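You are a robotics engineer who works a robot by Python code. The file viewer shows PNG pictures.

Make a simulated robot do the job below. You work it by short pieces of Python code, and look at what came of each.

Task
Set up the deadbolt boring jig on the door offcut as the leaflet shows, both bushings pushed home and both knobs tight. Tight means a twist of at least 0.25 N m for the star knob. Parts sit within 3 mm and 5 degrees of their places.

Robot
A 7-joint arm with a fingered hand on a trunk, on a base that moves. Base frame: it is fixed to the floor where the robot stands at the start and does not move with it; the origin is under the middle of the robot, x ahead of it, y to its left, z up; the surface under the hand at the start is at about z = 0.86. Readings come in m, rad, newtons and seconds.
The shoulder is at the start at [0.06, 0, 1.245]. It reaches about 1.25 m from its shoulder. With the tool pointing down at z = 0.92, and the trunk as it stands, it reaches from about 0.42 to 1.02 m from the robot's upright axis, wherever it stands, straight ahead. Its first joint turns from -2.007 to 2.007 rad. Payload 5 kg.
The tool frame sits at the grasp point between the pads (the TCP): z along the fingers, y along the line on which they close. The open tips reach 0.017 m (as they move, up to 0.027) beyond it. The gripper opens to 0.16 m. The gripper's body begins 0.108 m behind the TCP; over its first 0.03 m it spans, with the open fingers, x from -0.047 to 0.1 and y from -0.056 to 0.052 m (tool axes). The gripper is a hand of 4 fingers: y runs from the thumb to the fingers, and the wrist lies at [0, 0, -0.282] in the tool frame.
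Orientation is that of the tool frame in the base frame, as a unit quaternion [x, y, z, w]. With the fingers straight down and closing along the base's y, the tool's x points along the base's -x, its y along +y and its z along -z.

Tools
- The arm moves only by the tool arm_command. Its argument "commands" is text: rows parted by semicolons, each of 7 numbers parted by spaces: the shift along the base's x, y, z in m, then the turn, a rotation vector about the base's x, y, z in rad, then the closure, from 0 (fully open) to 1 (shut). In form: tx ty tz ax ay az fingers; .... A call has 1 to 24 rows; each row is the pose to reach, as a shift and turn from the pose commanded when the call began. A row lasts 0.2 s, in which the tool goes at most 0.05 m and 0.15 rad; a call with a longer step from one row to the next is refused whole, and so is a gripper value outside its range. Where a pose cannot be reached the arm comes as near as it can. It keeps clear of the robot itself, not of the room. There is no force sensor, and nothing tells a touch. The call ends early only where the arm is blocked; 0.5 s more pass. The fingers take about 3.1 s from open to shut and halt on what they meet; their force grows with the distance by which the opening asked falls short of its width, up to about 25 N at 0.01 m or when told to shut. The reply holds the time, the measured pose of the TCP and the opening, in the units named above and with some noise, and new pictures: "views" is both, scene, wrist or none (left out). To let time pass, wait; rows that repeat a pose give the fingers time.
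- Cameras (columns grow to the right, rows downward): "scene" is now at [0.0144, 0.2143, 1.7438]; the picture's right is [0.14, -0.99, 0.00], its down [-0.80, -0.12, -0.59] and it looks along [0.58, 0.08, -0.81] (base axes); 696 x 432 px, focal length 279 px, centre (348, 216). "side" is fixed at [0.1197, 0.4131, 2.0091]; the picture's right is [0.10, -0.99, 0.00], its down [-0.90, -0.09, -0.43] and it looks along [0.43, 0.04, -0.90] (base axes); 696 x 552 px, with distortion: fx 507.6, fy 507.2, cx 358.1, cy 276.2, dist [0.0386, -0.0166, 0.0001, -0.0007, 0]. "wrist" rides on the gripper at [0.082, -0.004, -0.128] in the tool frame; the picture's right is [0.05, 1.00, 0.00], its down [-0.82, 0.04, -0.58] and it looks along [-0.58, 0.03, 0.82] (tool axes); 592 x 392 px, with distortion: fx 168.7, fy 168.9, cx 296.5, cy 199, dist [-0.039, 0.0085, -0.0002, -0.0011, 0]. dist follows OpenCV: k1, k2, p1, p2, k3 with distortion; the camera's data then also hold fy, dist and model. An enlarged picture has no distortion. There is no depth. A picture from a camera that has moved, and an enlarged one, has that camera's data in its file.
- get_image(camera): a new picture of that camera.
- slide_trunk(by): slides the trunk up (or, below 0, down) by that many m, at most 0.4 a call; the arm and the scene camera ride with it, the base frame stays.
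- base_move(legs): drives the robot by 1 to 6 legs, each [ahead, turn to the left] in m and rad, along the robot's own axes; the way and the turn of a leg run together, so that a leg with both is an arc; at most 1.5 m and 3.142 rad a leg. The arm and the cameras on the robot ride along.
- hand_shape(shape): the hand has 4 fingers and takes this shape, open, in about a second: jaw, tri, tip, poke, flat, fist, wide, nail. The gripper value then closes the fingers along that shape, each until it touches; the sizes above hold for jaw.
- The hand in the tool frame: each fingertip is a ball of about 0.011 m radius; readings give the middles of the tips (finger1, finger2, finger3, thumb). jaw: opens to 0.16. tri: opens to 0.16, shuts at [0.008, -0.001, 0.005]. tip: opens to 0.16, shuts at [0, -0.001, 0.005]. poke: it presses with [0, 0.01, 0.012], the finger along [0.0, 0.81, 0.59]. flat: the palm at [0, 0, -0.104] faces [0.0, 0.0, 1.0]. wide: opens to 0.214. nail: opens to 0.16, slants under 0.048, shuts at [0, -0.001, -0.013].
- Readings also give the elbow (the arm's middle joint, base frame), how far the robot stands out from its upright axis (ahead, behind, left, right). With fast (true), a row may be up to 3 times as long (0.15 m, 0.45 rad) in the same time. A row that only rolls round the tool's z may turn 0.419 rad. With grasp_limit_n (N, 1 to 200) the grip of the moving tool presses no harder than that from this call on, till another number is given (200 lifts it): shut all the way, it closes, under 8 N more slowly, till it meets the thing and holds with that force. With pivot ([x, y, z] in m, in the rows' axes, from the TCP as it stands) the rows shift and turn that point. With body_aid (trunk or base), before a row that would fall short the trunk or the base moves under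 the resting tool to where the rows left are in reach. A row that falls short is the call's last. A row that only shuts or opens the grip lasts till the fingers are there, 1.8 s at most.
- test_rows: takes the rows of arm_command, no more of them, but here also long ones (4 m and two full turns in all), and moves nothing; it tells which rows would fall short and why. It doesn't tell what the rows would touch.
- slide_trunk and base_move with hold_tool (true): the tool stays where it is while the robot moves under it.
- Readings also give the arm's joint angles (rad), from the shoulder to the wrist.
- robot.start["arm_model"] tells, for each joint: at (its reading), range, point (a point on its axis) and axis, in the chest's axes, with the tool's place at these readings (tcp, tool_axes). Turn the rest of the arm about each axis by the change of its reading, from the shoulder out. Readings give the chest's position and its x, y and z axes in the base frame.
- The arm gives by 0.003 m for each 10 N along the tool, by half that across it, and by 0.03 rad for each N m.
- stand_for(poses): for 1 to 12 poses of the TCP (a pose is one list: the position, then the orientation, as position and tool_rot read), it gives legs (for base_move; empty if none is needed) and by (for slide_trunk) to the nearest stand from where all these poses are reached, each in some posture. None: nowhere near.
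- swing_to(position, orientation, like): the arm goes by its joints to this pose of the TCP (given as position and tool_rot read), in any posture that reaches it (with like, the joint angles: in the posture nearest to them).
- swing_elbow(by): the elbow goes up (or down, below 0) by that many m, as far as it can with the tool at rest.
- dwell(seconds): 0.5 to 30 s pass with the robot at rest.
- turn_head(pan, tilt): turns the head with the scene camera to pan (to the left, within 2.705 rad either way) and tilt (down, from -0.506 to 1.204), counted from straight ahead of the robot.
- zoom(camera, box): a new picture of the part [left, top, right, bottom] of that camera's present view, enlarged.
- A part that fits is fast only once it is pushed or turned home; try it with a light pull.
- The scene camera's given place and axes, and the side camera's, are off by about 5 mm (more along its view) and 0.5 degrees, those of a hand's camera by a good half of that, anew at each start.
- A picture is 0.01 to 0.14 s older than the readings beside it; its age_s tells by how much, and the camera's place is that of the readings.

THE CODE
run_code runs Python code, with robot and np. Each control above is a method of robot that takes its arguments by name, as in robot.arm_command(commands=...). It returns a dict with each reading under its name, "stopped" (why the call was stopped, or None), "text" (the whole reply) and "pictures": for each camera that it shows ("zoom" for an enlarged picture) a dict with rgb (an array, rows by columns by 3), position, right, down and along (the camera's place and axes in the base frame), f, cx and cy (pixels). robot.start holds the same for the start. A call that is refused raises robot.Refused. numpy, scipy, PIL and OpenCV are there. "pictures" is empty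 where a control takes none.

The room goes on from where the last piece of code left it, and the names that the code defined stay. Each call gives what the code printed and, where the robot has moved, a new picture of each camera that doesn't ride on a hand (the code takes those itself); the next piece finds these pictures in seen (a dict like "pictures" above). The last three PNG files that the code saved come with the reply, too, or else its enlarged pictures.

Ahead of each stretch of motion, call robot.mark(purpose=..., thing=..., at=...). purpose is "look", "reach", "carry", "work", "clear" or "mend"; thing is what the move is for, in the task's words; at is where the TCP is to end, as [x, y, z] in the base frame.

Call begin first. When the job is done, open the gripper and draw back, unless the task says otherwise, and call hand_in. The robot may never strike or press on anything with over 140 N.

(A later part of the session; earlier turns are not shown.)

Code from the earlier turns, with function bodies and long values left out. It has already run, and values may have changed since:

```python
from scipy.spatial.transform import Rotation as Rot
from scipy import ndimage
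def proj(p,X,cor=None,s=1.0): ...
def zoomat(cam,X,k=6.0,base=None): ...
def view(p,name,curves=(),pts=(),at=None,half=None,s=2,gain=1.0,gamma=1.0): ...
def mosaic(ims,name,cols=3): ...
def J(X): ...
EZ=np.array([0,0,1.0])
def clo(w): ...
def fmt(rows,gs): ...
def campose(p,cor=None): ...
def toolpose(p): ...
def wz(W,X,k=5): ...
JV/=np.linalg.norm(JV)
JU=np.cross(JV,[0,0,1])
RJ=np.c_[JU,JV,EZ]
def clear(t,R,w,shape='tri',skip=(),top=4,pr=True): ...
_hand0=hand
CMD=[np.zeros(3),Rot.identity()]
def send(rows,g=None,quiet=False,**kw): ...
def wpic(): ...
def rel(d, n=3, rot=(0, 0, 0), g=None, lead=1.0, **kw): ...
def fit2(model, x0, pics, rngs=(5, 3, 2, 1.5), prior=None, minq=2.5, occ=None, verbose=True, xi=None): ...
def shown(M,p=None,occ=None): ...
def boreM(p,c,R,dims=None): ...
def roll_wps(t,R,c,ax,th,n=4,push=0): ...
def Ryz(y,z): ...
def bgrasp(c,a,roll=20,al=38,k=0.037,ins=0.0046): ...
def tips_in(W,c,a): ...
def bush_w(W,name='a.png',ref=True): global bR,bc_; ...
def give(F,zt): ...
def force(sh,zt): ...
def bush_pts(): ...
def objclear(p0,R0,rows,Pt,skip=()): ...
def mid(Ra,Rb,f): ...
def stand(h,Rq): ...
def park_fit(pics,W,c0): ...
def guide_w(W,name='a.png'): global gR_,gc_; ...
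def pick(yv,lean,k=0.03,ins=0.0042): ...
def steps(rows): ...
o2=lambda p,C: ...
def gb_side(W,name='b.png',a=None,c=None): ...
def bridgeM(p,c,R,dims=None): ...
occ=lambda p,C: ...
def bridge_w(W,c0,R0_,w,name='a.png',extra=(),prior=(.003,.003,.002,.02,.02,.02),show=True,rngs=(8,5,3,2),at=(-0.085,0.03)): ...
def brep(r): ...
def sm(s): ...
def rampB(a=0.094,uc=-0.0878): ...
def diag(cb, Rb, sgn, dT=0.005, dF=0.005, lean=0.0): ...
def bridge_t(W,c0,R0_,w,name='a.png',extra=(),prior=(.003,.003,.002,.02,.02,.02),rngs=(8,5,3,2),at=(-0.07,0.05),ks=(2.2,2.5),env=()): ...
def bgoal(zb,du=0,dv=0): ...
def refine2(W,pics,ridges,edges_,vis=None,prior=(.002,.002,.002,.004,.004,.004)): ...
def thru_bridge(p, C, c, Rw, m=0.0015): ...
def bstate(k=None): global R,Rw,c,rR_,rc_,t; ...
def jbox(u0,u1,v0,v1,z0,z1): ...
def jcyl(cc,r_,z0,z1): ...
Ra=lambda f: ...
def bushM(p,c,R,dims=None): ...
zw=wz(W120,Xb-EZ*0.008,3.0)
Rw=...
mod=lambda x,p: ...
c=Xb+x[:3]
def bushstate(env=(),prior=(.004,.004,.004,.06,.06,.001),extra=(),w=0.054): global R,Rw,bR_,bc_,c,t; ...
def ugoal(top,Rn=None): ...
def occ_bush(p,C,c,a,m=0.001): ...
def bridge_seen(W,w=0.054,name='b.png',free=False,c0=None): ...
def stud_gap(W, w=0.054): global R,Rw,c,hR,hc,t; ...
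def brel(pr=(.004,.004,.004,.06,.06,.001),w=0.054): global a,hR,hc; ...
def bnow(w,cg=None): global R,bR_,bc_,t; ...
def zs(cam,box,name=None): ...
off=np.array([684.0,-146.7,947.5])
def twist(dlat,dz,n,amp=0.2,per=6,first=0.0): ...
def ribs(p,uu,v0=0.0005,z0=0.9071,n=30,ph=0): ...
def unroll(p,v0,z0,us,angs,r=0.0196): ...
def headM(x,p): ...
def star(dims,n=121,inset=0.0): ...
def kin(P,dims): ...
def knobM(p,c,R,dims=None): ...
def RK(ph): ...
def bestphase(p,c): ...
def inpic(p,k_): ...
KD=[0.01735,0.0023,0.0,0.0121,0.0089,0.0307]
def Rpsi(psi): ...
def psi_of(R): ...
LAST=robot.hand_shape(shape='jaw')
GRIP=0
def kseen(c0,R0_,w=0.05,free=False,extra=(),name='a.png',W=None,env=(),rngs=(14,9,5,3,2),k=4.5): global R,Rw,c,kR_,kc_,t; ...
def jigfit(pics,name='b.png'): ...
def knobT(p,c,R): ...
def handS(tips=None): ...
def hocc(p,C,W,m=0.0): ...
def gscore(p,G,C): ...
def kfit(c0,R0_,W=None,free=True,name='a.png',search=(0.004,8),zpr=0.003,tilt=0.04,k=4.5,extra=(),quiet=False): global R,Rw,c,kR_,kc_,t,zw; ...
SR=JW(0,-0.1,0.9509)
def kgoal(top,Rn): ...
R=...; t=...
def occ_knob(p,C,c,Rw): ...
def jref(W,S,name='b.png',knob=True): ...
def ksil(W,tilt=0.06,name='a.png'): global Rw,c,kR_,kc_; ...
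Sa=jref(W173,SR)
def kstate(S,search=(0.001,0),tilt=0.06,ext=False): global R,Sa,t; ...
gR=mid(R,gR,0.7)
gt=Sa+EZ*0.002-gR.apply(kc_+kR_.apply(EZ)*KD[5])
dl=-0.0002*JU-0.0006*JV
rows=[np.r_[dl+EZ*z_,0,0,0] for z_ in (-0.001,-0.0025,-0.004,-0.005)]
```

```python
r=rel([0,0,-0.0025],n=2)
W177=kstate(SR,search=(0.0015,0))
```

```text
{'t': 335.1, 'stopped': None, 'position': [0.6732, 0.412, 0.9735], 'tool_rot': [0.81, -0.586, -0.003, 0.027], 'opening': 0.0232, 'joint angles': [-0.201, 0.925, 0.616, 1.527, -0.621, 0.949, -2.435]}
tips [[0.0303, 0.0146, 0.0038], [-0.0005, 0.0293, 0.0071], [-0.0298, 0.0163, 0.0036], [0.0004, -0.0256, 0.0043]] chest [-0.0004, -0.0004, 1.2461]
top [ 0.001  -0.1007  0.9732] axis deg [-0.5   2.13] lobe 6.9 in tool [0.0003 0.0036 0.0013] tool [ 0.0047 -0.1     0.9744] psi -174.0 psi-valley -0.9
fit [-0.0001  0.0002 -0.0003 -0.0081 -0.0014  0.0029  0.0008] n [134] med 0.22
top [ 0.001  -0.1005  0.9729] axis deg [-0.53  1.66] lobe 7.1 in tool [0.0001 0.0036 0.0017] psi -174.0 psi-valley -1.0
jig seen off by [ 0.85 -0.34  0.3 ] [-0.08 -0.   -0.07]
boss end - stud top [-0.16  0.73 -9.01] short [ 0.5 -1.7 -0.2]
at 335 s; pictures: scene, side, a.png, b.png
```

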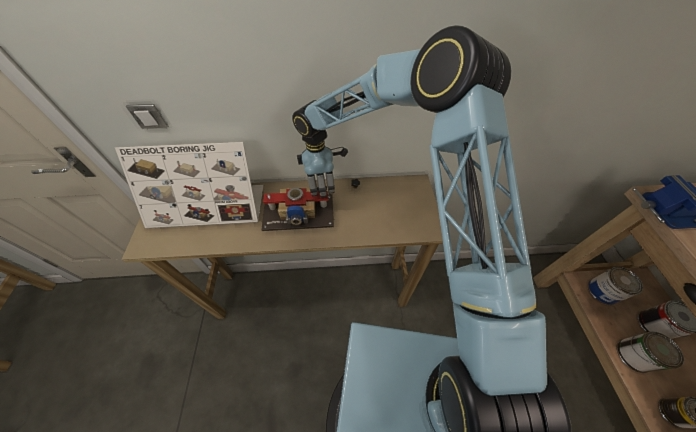

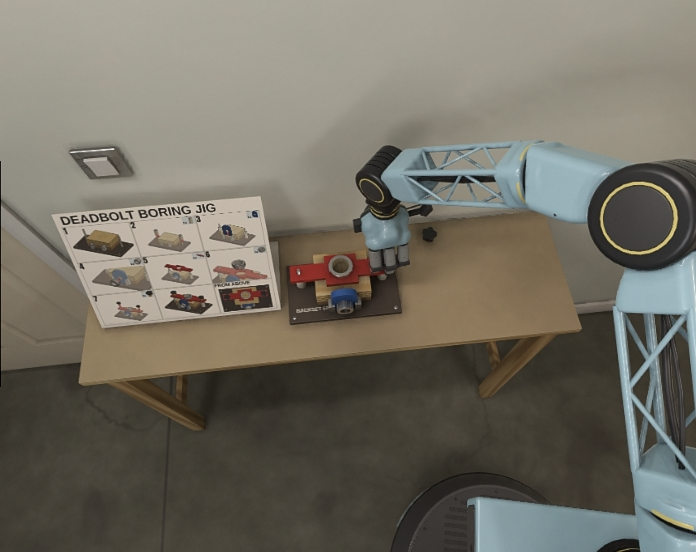

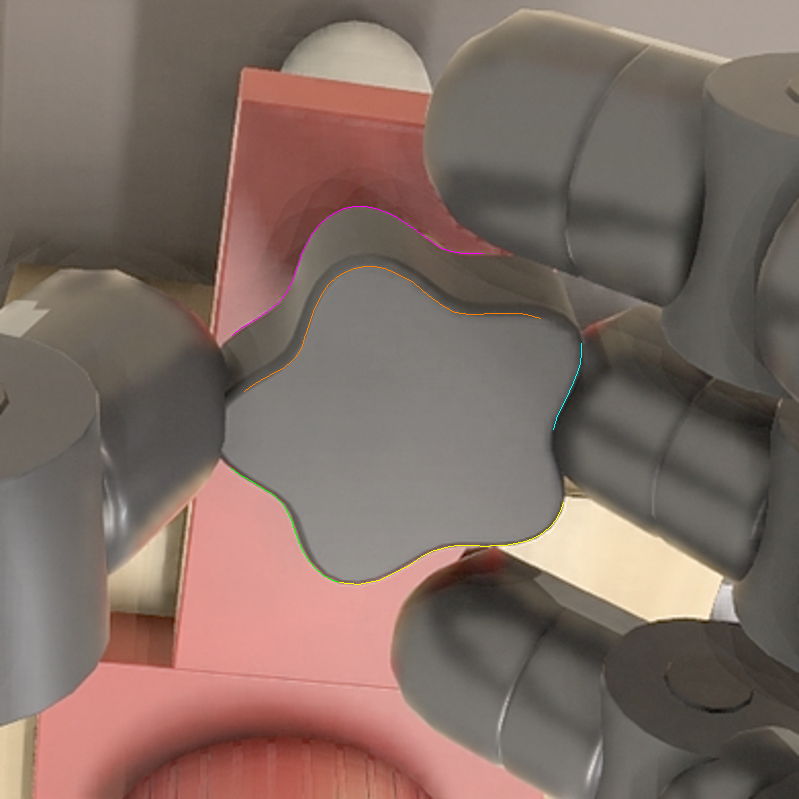

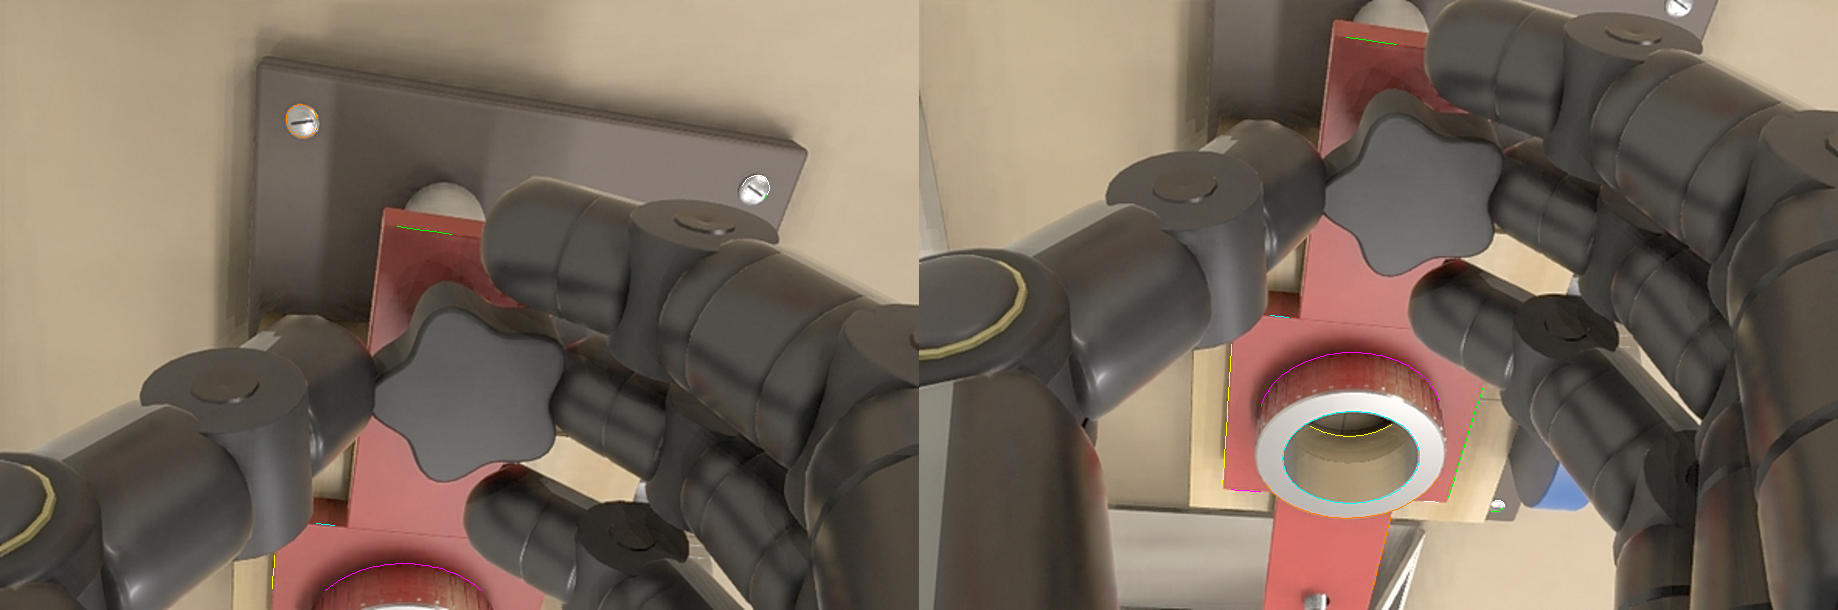

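```python
def screw_rows(t,cen,ang,dz,n=None,dlat=np.zeros(3),wmax=0.143):
    n=n or int(np.ceil(abs(ang)/wmax+1.0)); d=t-cen; rows=[]
    ra=1.0; tt=np.arange(1,n+1.0); vv=1/(n-ra); s=np.where(tt<ra,vv*tt**2/(2*ra),np.where(tt>n-ra,1-vv*(n-tt)**2/(2*ra),vv*(tt-ra/2)))
    for si in s:
        Q=Rot.from_rotvec(-EZ*ang*si); rows.append(np.r_[Q.apply(d)-d+EZ*dz*si+dlat*min(1,3*si),Q.as_rotvec()])
    return rows
robot.mark(purpose='work',thing='star knob',at=[float(x) for x in SR+EZ*0.018])
rows=screw_rows(t,c,np.radians(170),-0.001); print(len(rows),steps(rows))
print(sorted([clear(t+r_[:3],Rot.from_rotvec(r_[3:])*R,0.035,'jaw',skip=('studR',),pr=False)[0] for r_ in rows])[:2])
tr=robot.test_rows(commands=fmt(rows,[GRIP]*len(rows)))['text']; print(tr)
if tr.startswith('every'):
    r=send(rows); print(r['text'].split('\n')[8])
    W178=kstate(SR,search=(0.002,8),ext=True)
```

```text
22 (np.float64(0.0005266999686539464), 0.14128855849477948)
[(18.8, 'bridgeA', 'th'), (19.0, 'bridgeA', 'th')]
every row is in reach
fingertips at the last pose, as now bent (base frame): [[0.667, 0.441, 0.97], [0.693, 0.421, 0.967], [0.696, 0.389, 0.969], [0.646, 0.396, 0.967]]
{'t': 339.8, 'stopped': None, 'position': [0.6665, 0.4081, 0.973], 'tool_rot': [0.515, 0.857, 0.028, 0.0], 'opening': 0.0243, 'joint angles': [-0.634, 0.773, -0.072, 1.646, 0.119, 0.675, 0.005]}
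tips [[0.0306, 0.0139, 0.0041], [-0.0004, 0.0271, 0.0062], [-0.0292, 0.015, 0.0046], [-0.0003, -0.0256, 0.0042]] chest [0.0, 0.0007, 1.2444]
joints allow a turn about the tool's z of: [3.665, -3.84]
top [ 0.    -0.1    0.973] axis deg [0.01 0.17] lobe 54.1 in tool [0.0007 0.0024 0.0005] tool [-0.0021 -0.1013  0.9734] psi 15.8 psi-valley -2.3
fit [-0.0001 -0.0001 -0.0005 -0.0048 -0.0244  0.0085 -0.0002] n [135] med 0.18
top [-0.0001 -0.1001  0.9725] axis deg [ 1.32 -0.4 ] lobe 54.6 in tool [0.0006 0.0023 0.001 ] psi 15.8 psi-valley -2.8
jig seen off by [ 0.08 -0.24  0.03] [-0.49 -0.06 -0.25]
boss end - stud top [ 0.56 -0.1  -9.08] short [ 0.6 -0.9 -0.7]
at 340 s; pictures: scene, side, a.png, b.png, c.png
```

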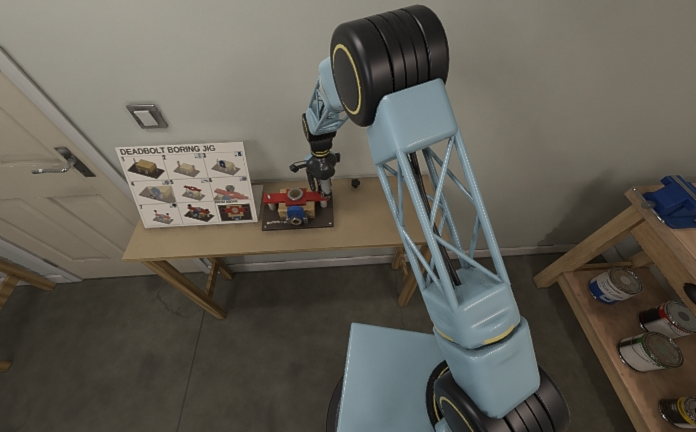

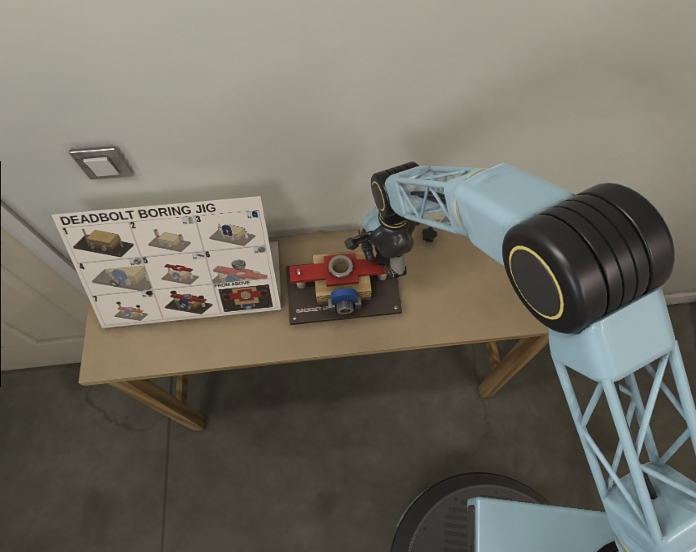

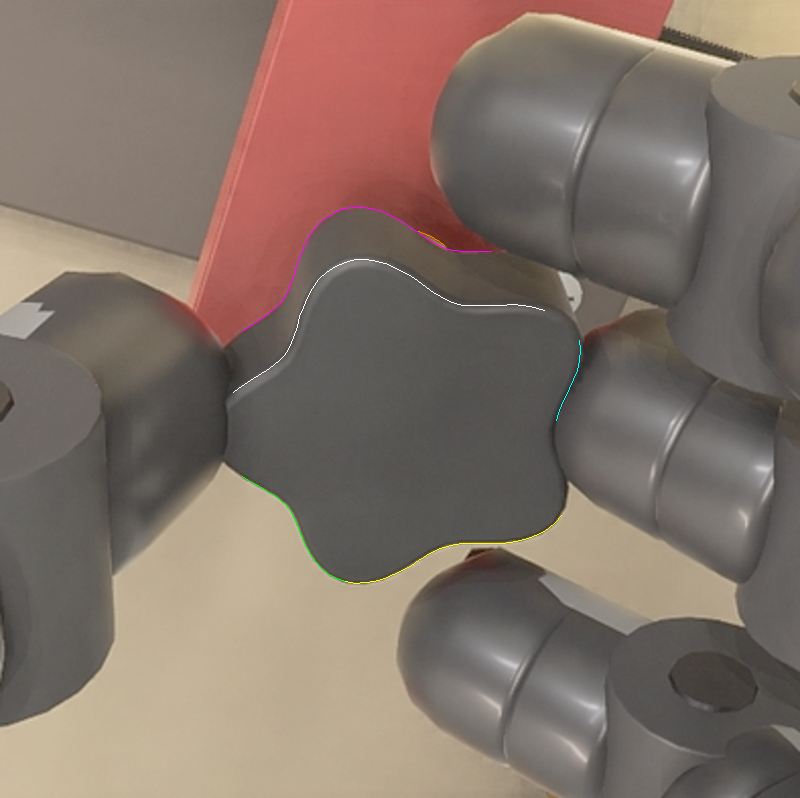

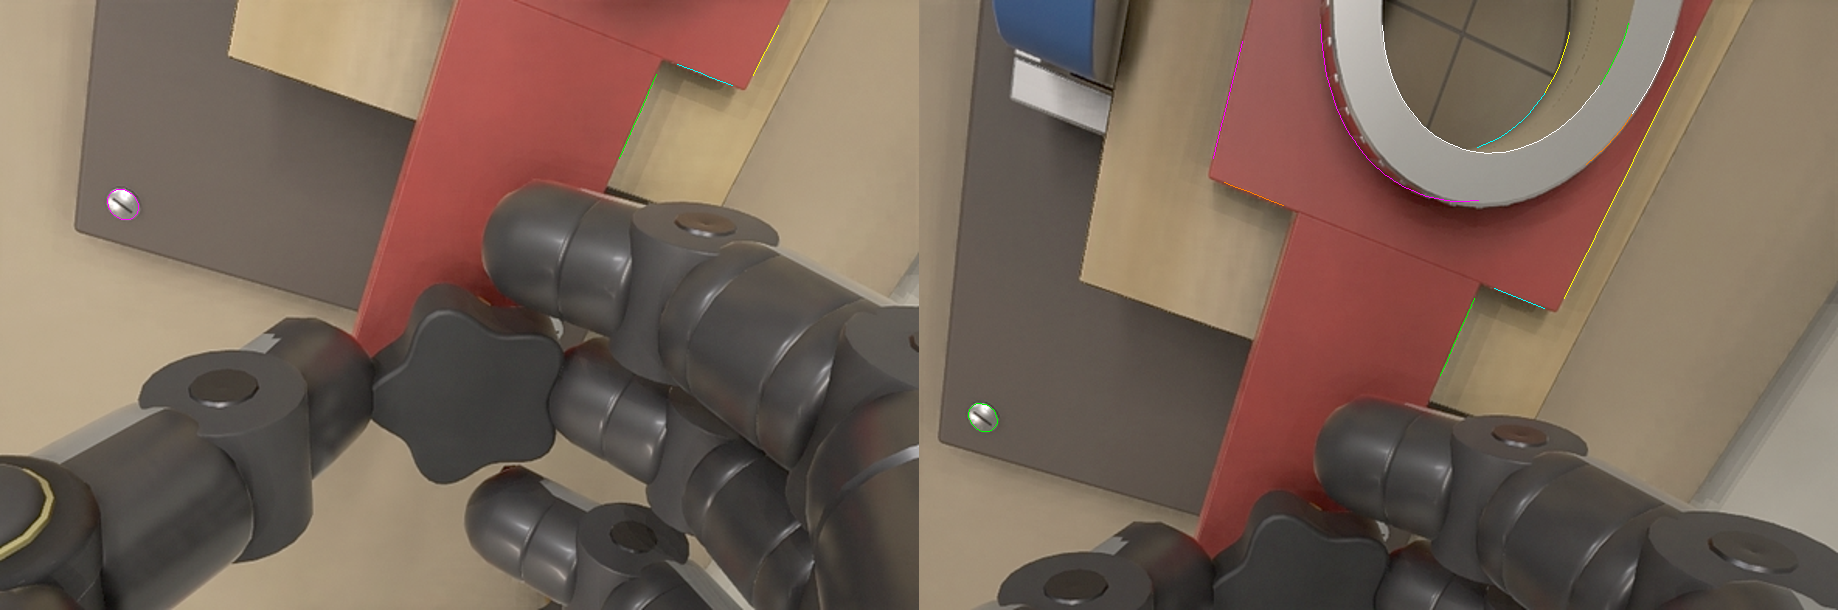

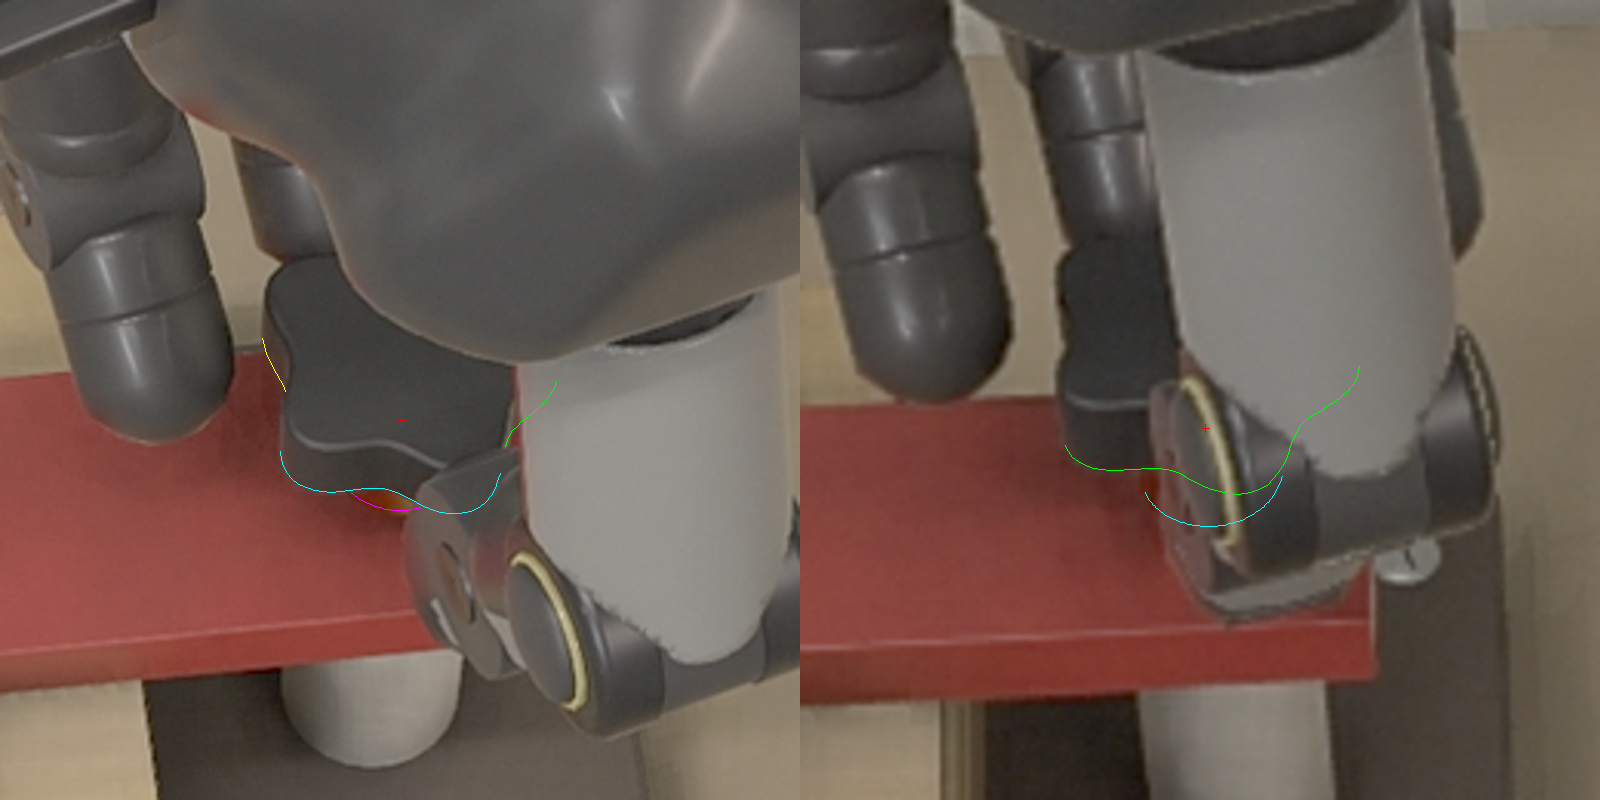

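```python
def kz(S,ph0,z0,cams=('side','scene'),name=None):
    # height and turn of a knob that sits on the stud S, from the fixed cameras
    pics=[zoomat(k_,S,6) for k_ in cams]; W=wpic()
    occ=lambda p,C:unocc2(p,C,W)
    mod=lambda x,p:knobM(p,np.r_[S[:2],z0+x[0]],RK(ph0+x[1]*1000))
    x=fit2(mod,np.zeros(2),pics,rngs=(5,3,2),prior=[.003,.01],occ=occ,minq=1.5)
    print('knob top z %.4f lobe %.1f'%(z0+x[0],(ph0+x[1]*1000)%72))
    if name: mosaic([view(p,None,shown(mod(x,p),p,occ),at=S+EZ*0.008,half=(130 if p['cam']=='side' else 80),s=400/(130 if p['cam']=='side' else 80),gamma=0.6) for p in pics],name,2)
    return z0+x[0],ph0+x[1]*1000
def unocc2(p,C,W):
    o,_=campose(p); D=C-o; Ln=np.linalg.norm(D,axis=1); U=D/Ln[:,None]; S0,L0=_hand0(0.03,'jaw'); S=np.r_[handS(),S0[~np.isin(L0,['f1','f2','f3','th'])]]
    t_,R_=toolpose(W); P=t_+R_.apply(S[:,:3])-o; al=U@P.T; d2=(P*P).sum(1)[None]-al**2; rr=S[:,3]+0.002
    return ~((d2<rr**2)&(al-np.sqrt(np.maximum(rr**2-d2,0))<Ln[:,None]-0.002)&(al>0)).any(1)
print(kz(SR,54.5,0.9725))
rows=screw_rows(t,c,np.radians(178),-0.0006); print(len(rows),steps(rows))
tr=robot.test_rows(commands=fmt(rows,[GRIP]*len(rows)))['text']; print(tr)
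if tr.startswith('every'):
    r=send(rows); print(r['text'].split('\n')[8])
    W179=kstate(SR,search=(0.002,8),ext=True)
```

```text
fit [-0.0003  0.    ] n [47, 31] med 0.22
knob top z 0.9722 lobe 54.5
(np.float64(0.9722315305150185), np.float64(54.540338808540234))
23 (np.float64(0.00033673708913049225), 0.1412130031159058)
every row is in reach
fingertips at the last pose, as now bent (base frame): [[0.674, 0.378, 0.97], [0.646, 0.396, 0.966], [0.643, 0.429, 0.968], [0.693, 0.424, 0.967]]
{'t': 344.9, 'stopped': None, 'position': [0.6719, 0.4106, 0.9741], 'tool_rot': [0.865, -0.501, -0.001, 0.026], 'opening': 0.024, 'joint angles': [-1.122, 1.018, -0.845, 1.534, 0.808, 1.023, 2.67]}
tips [[0.0298, 0.0154, 0.0044], [-0.0004, 0.0271, 0.0062], [-0.0303, 0.0167, 0.0041], [-0.0003, -0.0261, 0.0048]] chest [-0.0007, 0.0002, 1.2447]
joints allow a turn about the tool's z of: [0.524, -6.283]
top [ 0.0008 -0.0999  0.9725] axis deg [-0.72  1.94] lobe 20.9 in tool [0.0003 0.0024 0.0008] tool [ 0.003  -0.0988  0.9731] psi -162.3 psi-valley -3.2
fit [-0.0001  0.0002 -0.0004 -0.0063 -0.0017  0.0014  0.0008] n [132] med 0.23
top [ 0.0007 -0.0997  0.9721] axis deg [-0.7   1.56] lobe 21.0 in tool [0.0001 0.0024 0.0012] psi -162.3 psi-valley -3.3
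jig seen off by [0.67 0.4  0.96] [-0.23 -0.07  0.06]
boss end - stud top [ -0.37   0.76 -10.46] short [-1.1  0.3 -2.4]
at 345 s; pictures: scene, side, a.png, b.png, c.png
```

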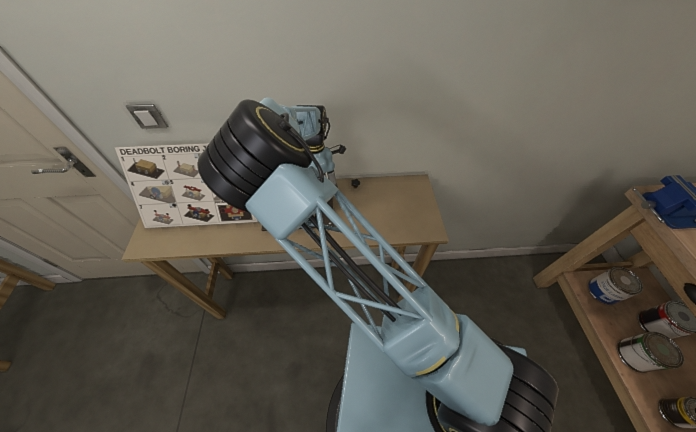

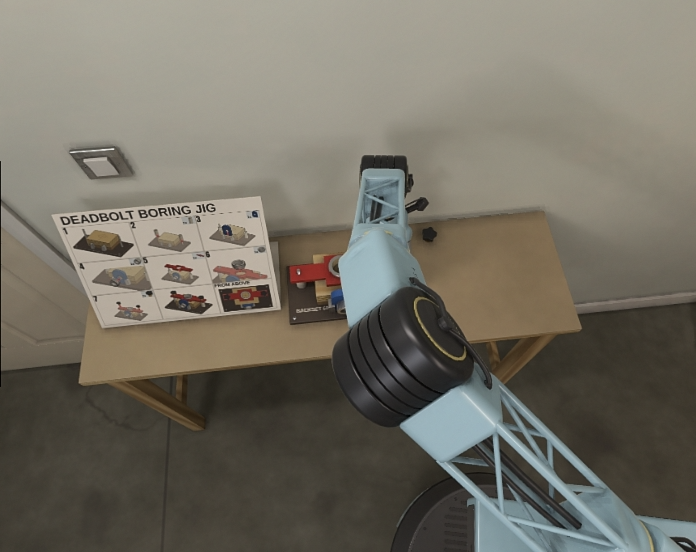

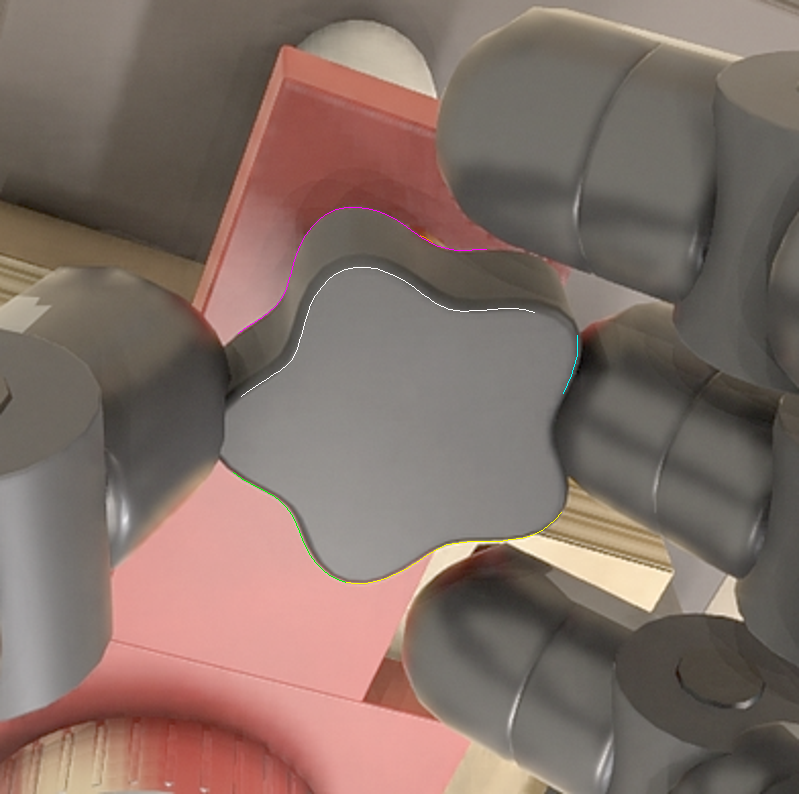

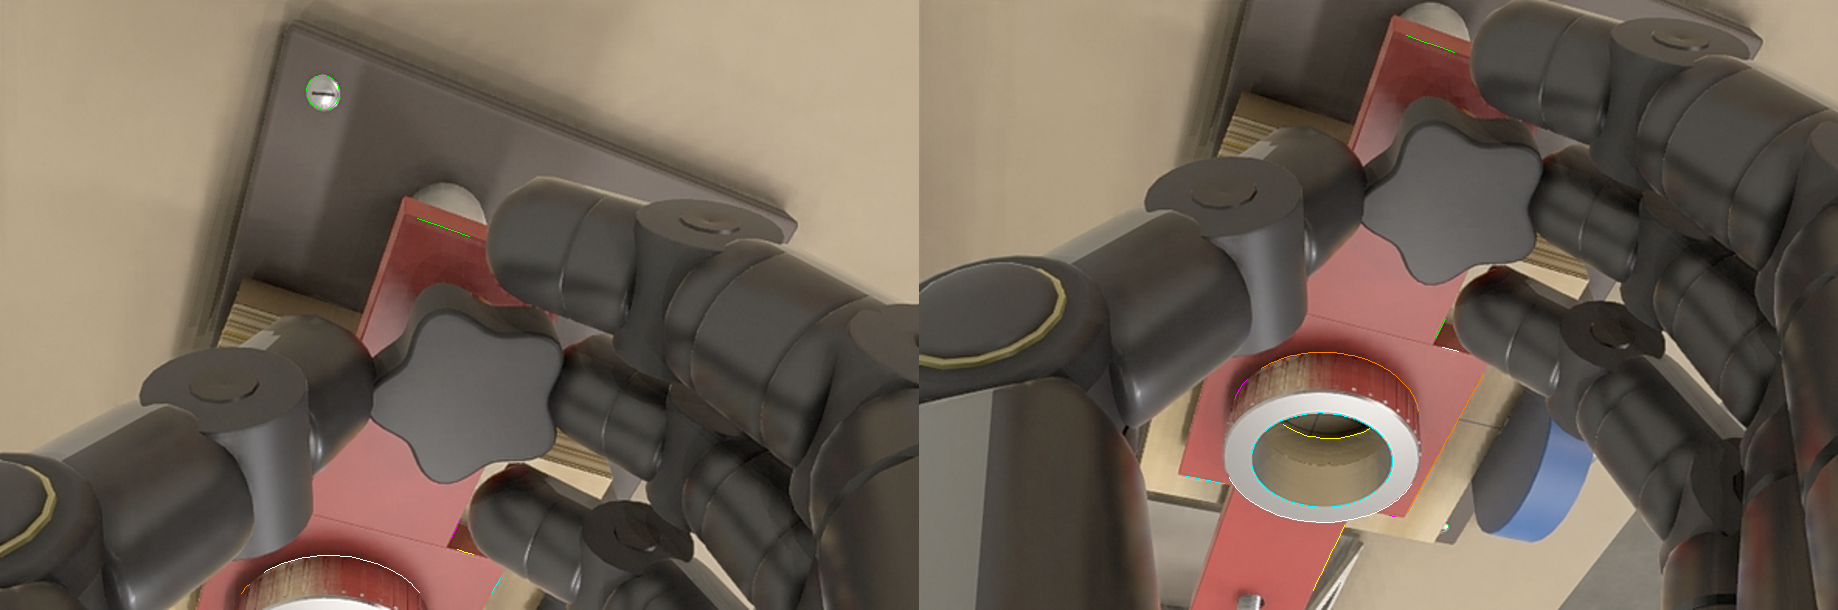

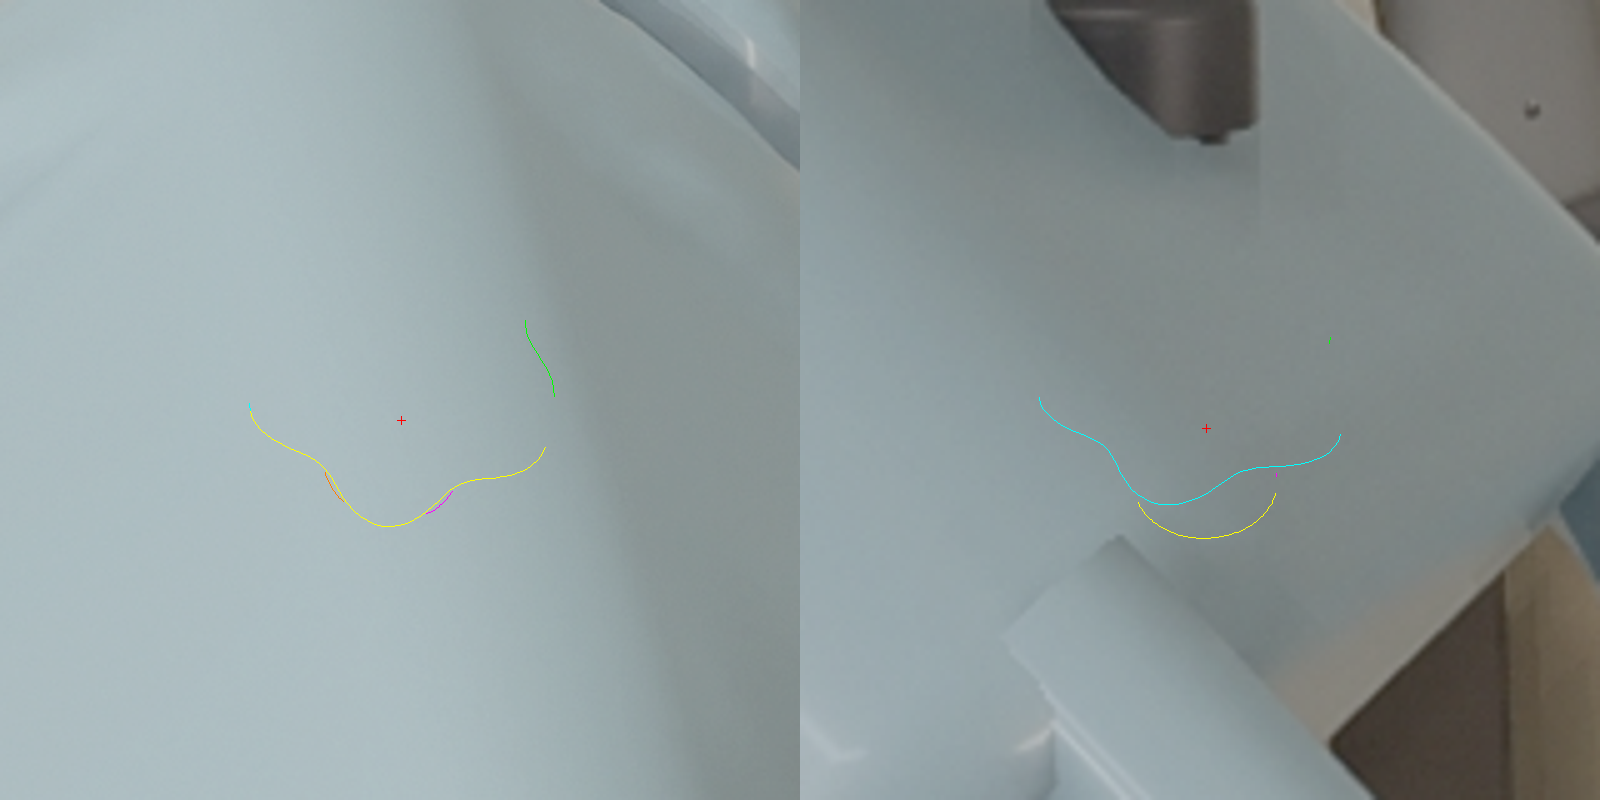

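```python
print(CMD[1].as_quat(),LAST['tool_rot'])
def rolls(ang,wmax=0.40,ramp=1.5):
    n=int(np.ceil(abs(ang)/wmax+ramp)); tt=np.arange(1,n+1.0); vv=1/(n-ramp)
    s=np.where(tt<ramp,vv*tt**2/(2*ramp),np.where(tt>n-ramp,1-vv*(n-tt)**2/(2*ramp),vv*(tt-ramp/2))); return ang*s
gR=Rpsi(201.0); Rc_=CMD[1]
cmdJ=J(CMD[0])*1000+off; print('commanded J',cmdJ)
dl=-(cmdJ[0]-0.3)/1000*JU-(cmdJ[1]+100)/1000*JV; print(dl@RJ*1000,(Sa-t)@RJ*1000)
fix=(gR*Rc_.inv()).as_rotvec(); print(np.degrees(fix),np.degrees((gR*R.inv()).as_rotvec()))
```

```text
[ 0.0947 -0.0564  0.9549  0.2757] [0.865, -0.501, -0.001, 0.026]
commanded J [  1.8885 -97.7179 971.7465]
[-1.5885 -2.2821  0.    ] [ -2.3317  -0.7537 -21.2812]
[117.2308 119.4295   0.7724] [ 2.766  -1.447   3.2905]
at 345 s; pictures: none, as the robot has not moved
```

```python
fix=(gR*R.inv()).as_rotvec(); dl=-0.0020*JU-0.0014*JV+EZ*0.0003
GO=clo(0.054); GS=clo(0.018)
r=send([np.zeros(6),np.r_[dl*0.6,fix*0.6],np.r_[dl,fix]],[GO]*3)
def roll_rows(ang,wmax=0.40,ramp=1.5): return [np.r_[0,0,0,EZ*a_] for a_ in rolls(ang,wmax,ramp)]
rows=roll_rows(2*np.pi); print(len(rows),np.diff([0]+[r_[5] for r_ in rows]).max())
print(robot.test_rows(commands=fmt(rows,[GO]*len(rows)))['text'])
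W180=wpic(); t,R=toolpose(W180); kfit(np.r_[Sa[:2],c[2]],RK(21),W=W180,free=False,search=(0.003,4))
```

```text
{'t': 347.1, 'stopped': None, 'position': [0.6687, 0.408, 0.9711], 'tool_rot': [0.88, -0.474, 0.0, 0.001], 'opening': 0.0545, 'joint angles': [-1.114, 0.981, -0.813, 1.592, 0.838, 0.951, 2.567]}
tips [[0.0303, 0.0368, 0.0059], [-0.0002, 0.0381, 0.0068], [-0.0307, 0.0369, 0.0062], [-0.0004, -0.0399, 0.0043]] chest [-0.0006, 0.0002, 1.2446]
18 0.3807991095260359
every row is in reach
fingertips at the last pose, as now bent (base frame): [[0.655, 0.363, 0.966], [0.637, 0.388, 0.965], [0.622, 0.414, 0.966], [0.703, 0.431, 0.968]]
fit [ 0.     -0.0004 -0.0002  0.0145  0.0183  0.0042] n [178] med 0.3
top [ 0.0006 -0.1     0.9718] axis deg [-0.85  1.03] lobe 21.2 in tool [-0.0004 -0.001  -0.0021] tool [-0.0002 -0.1008  0.9698] psi -158.7 psi-valley 0.0
at 347 s; pictures: scene, side, a.png
```

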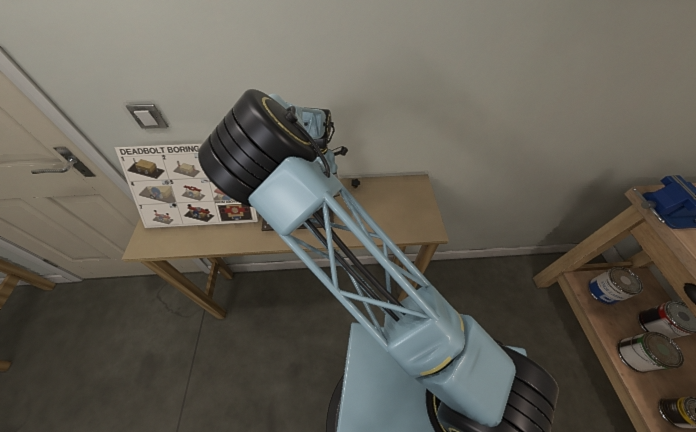

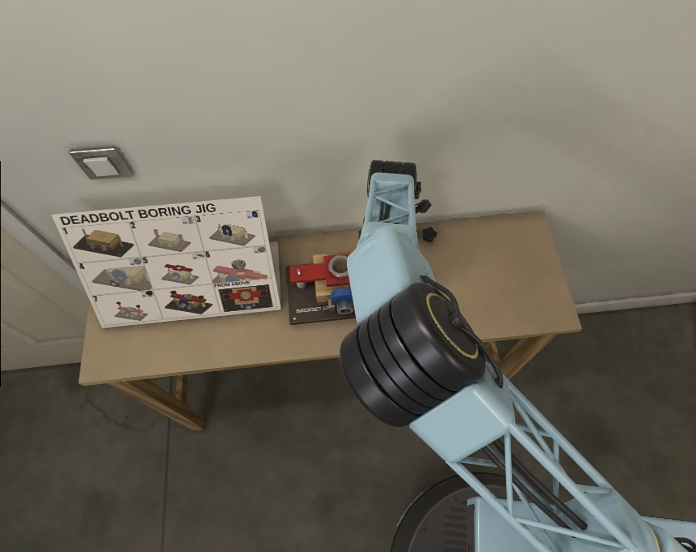

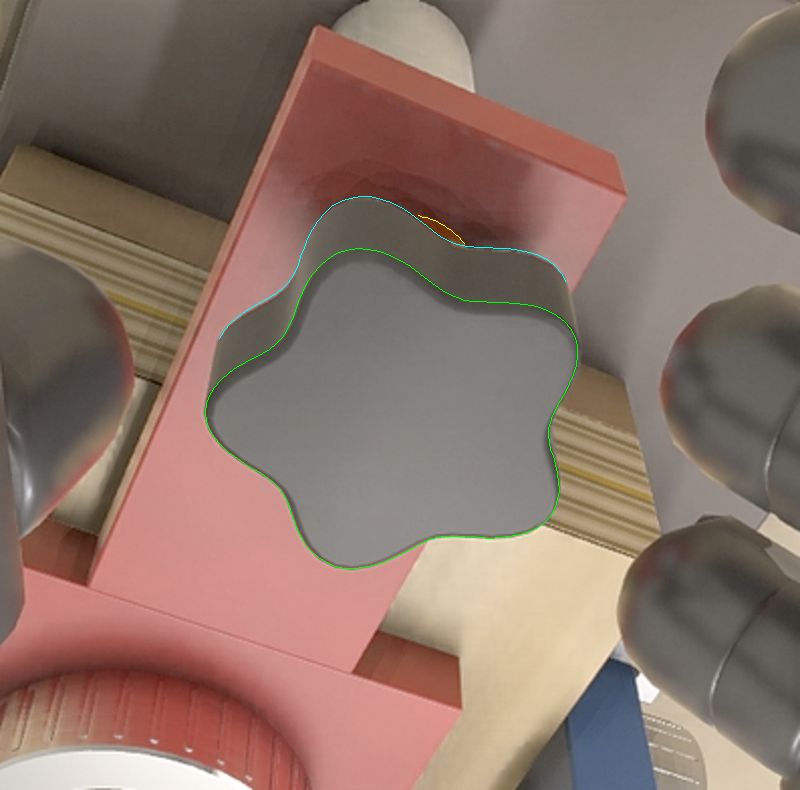

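```python
rows=roll_rows(2*np.pi)
r=send(rows+[rows[-1]],[GO]*len(rows)+[GS]); print(r['text'].split('\n')[8])
W181=wpic(); t,R=toolpose(W181); kfit(np.r_[Sa[:2],c[2]],RK(21),W=W181,free=False,search=(0.003,4))
```

```text
{'t': 352.6, 'stopped': None, 'position': [0.6714, 0.4101, 0.9715], 'tool_rot': [0.88, -0.475, -0.001, 0.003], 'opening': 0.0295, 'joint angles': [-0.168, 0.913, 0.642, 1.581, -0.663, 0.88, -2.662]}
tips [[0.0302, 0.0156, 0.0028], [0.0004, 0.0281, 0.0061], [-0.0304, 0.014, 0.0021], [0.0003, -0.0266, 0.0033]] chest [0.0, -0.0007, 1.2447]
joints allow a turn about the tool's z of: [6.283, -0.524]
fit [-0.0003  0.0006 -0.0011  0.     -0.0404 -0.0024] n [119] med 0.34
top [ 0.0006 -0.0978  0.9707] axis deg [ 2.26 -0.49] lobe 20.9 in tool [-0.0028  0.0017  0.0007] tool [ 0.0032 -0.0999  0.9714] psi -158.9 psi-valley 0.2
at 353 s; pictures: scene, side, a.png
```

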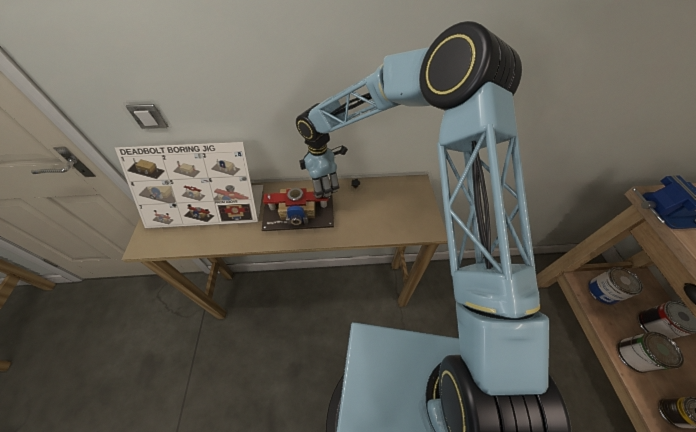

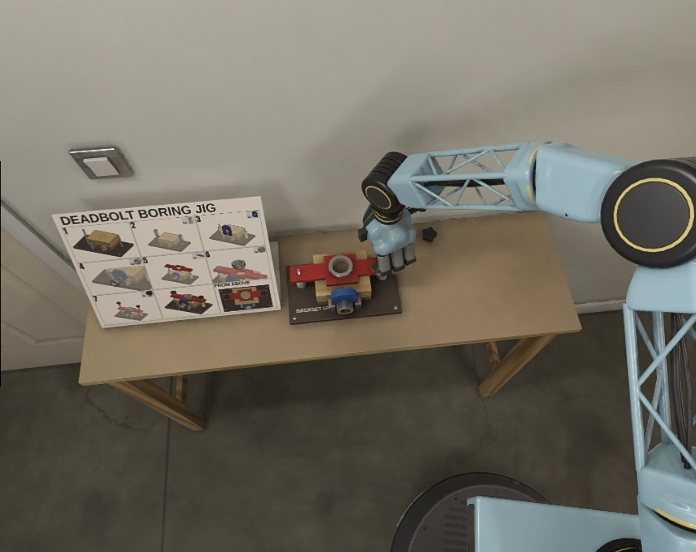

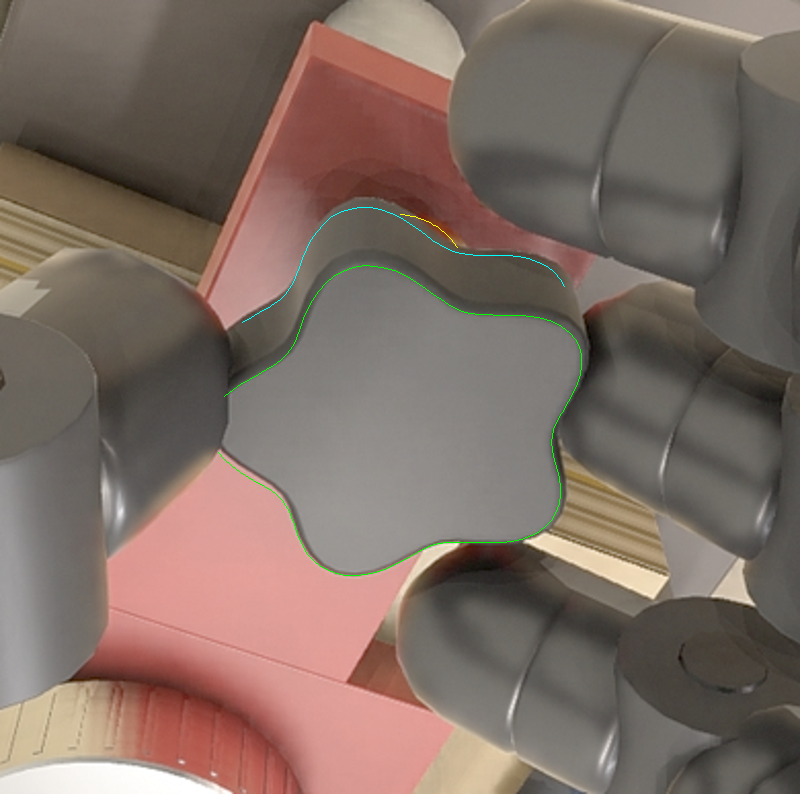

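```python
def kon(S,ph,z0,name='a.png',ref=True,dph=8):
    global t,R,c,Rw,kc_,kR_,zw,Sa,KPH,KZ
    W=wpic(); t,R=toolpose(W); c0=np.r_[S[:2],z0]; zw=wz(W,c0-EZ*0.006,4.5)
    G=np.gradient(ndimage.gaussian_filter(np.log(zw['rgb'].astype(float).mean(2)+8),1.5)); best=(-1,)
    for dp in np.arange(-dph,dph+0.1,3):
        M=knobM(zw,c0,RK(ph+dp))[:2]; M=[(C,mk&hocc(zw,C,W,0.0)) for C,mk in M]
        for dx in np.arange(-0.004,0.0041,0.0005):
            for dy in np.arange(-0.004,0.0041,0.0005):
                s=0
                for C,mk in M:
                    uv=proj(zw,C+[dx,dy,0]); T=np.gradient(uv,axis=0); N=np.c_[T[:,1],-T[:,0]]; N/=np.linalg.norm(N,axis=1)[:,None]+1e-9
                    gx=ndimage.map_coordinates(G[1],[uv[:,1],uv[:,0]],order=1); gy=ndimage.map_coordinates(G[0],[uv[:,1],uv[:,0]],order=1)
                    s+=np.minimum(abs(gx*N[:,0]+gy*N[:,1]),0.15)[mk].sum()
                if s>best[0]: best=(s,c0+[dx,dy,0],ph+dp)
    c1,p1=best[1:]; mod=lambda x,p:knobM(p,c1+x[:3],RK(p1+x[3]*1000)); occ=lambda p,C:hocc(p,C,W,0.001)
    x=fit2(mod,np.zeros(4),[zw],rngs=(6,4,3,2),prior=(.003,.003,.002,.01),occ=occ,minq=1.5,verbose=False)
    c=c1+x[:3]; KPH=(p1+x[3]*1000)%72; Rw=RK(KPH); kc_=R.inv().apply(c-t); kR_=R.inv()*Rw; KZ=c[2]
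    if name: h=0.04*zw['f']/np.linalg.norm(c-campose(zw)[0]); view(zw,name,shown(mod(x,zw),zw,occ),at=c-EZ*0.006,half=h,s=400/h,gamma=0.6)
    if ref:
        Sa=jref(W,S,name=None); KZ=c[2]-(Sa[2]-S[2]); print('top - stud',np.round((c-Sa)@RJ*1000,2),'top z %.4f'%KZ)
    print('lobe %.1f psi %.1f psi-valley %.1f'%(KPH,psi_of(R)%360,(psi_of(R)-KPH)%72-36),'in tool',np.round(kc_*1000,1))
    return W
_=kon(SR,21,0.9712,name='b.png')
rows=roll_rows(-2*np.pi,wmax=0.33); print(len(rows))
r=send(rows); print(r['text'].split('\n')[8])
W182=kon(SR,22,0.970)
```

```text
jig seen off by [1.39 0.7  0.74] [-0.11  0.02 -0.06]
top - stud [-0.15  0.   20.51] top z 0.9714
lobe 21.1 psi 201.1 psi-valley -0.1 in tool [-1.2  1.6 -0.7]
21
{'t': 357.2, 'stopped': None, 'position': [0.671, 0.4107, 0.9706], 'tool_rot': [0.881, -0.474, -0.001, -0.001], 'opening': 0.0272, 'joint angles': [-1.112, 0.983, -0.815, 1.585, 0.84, 0.953, 2.567]}
tips [[0.0299, 0.0139, 0.002], [0.0006, 0.0275, 0.0072], [-0.0296, 0.0125, 0.0025], [0.0005, -0.0259, 0.0032]] chest [0.0009, 0.002, 1.2443]
joints allow a turn about the tool's z of: [0.524, -6.283]
jig seen off by [ 0.36 -0.4   1.71] [-0.07 -0.02 -0.03]
top - stud [-0.11  0.01 19.39] top z 0.9703
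lobe 23.3 psi 201.2 psi-valley -2.1 in tool [-1.   1.7 -0.2]
at 357 s; pictures: scene, side, b.png, a.png
```

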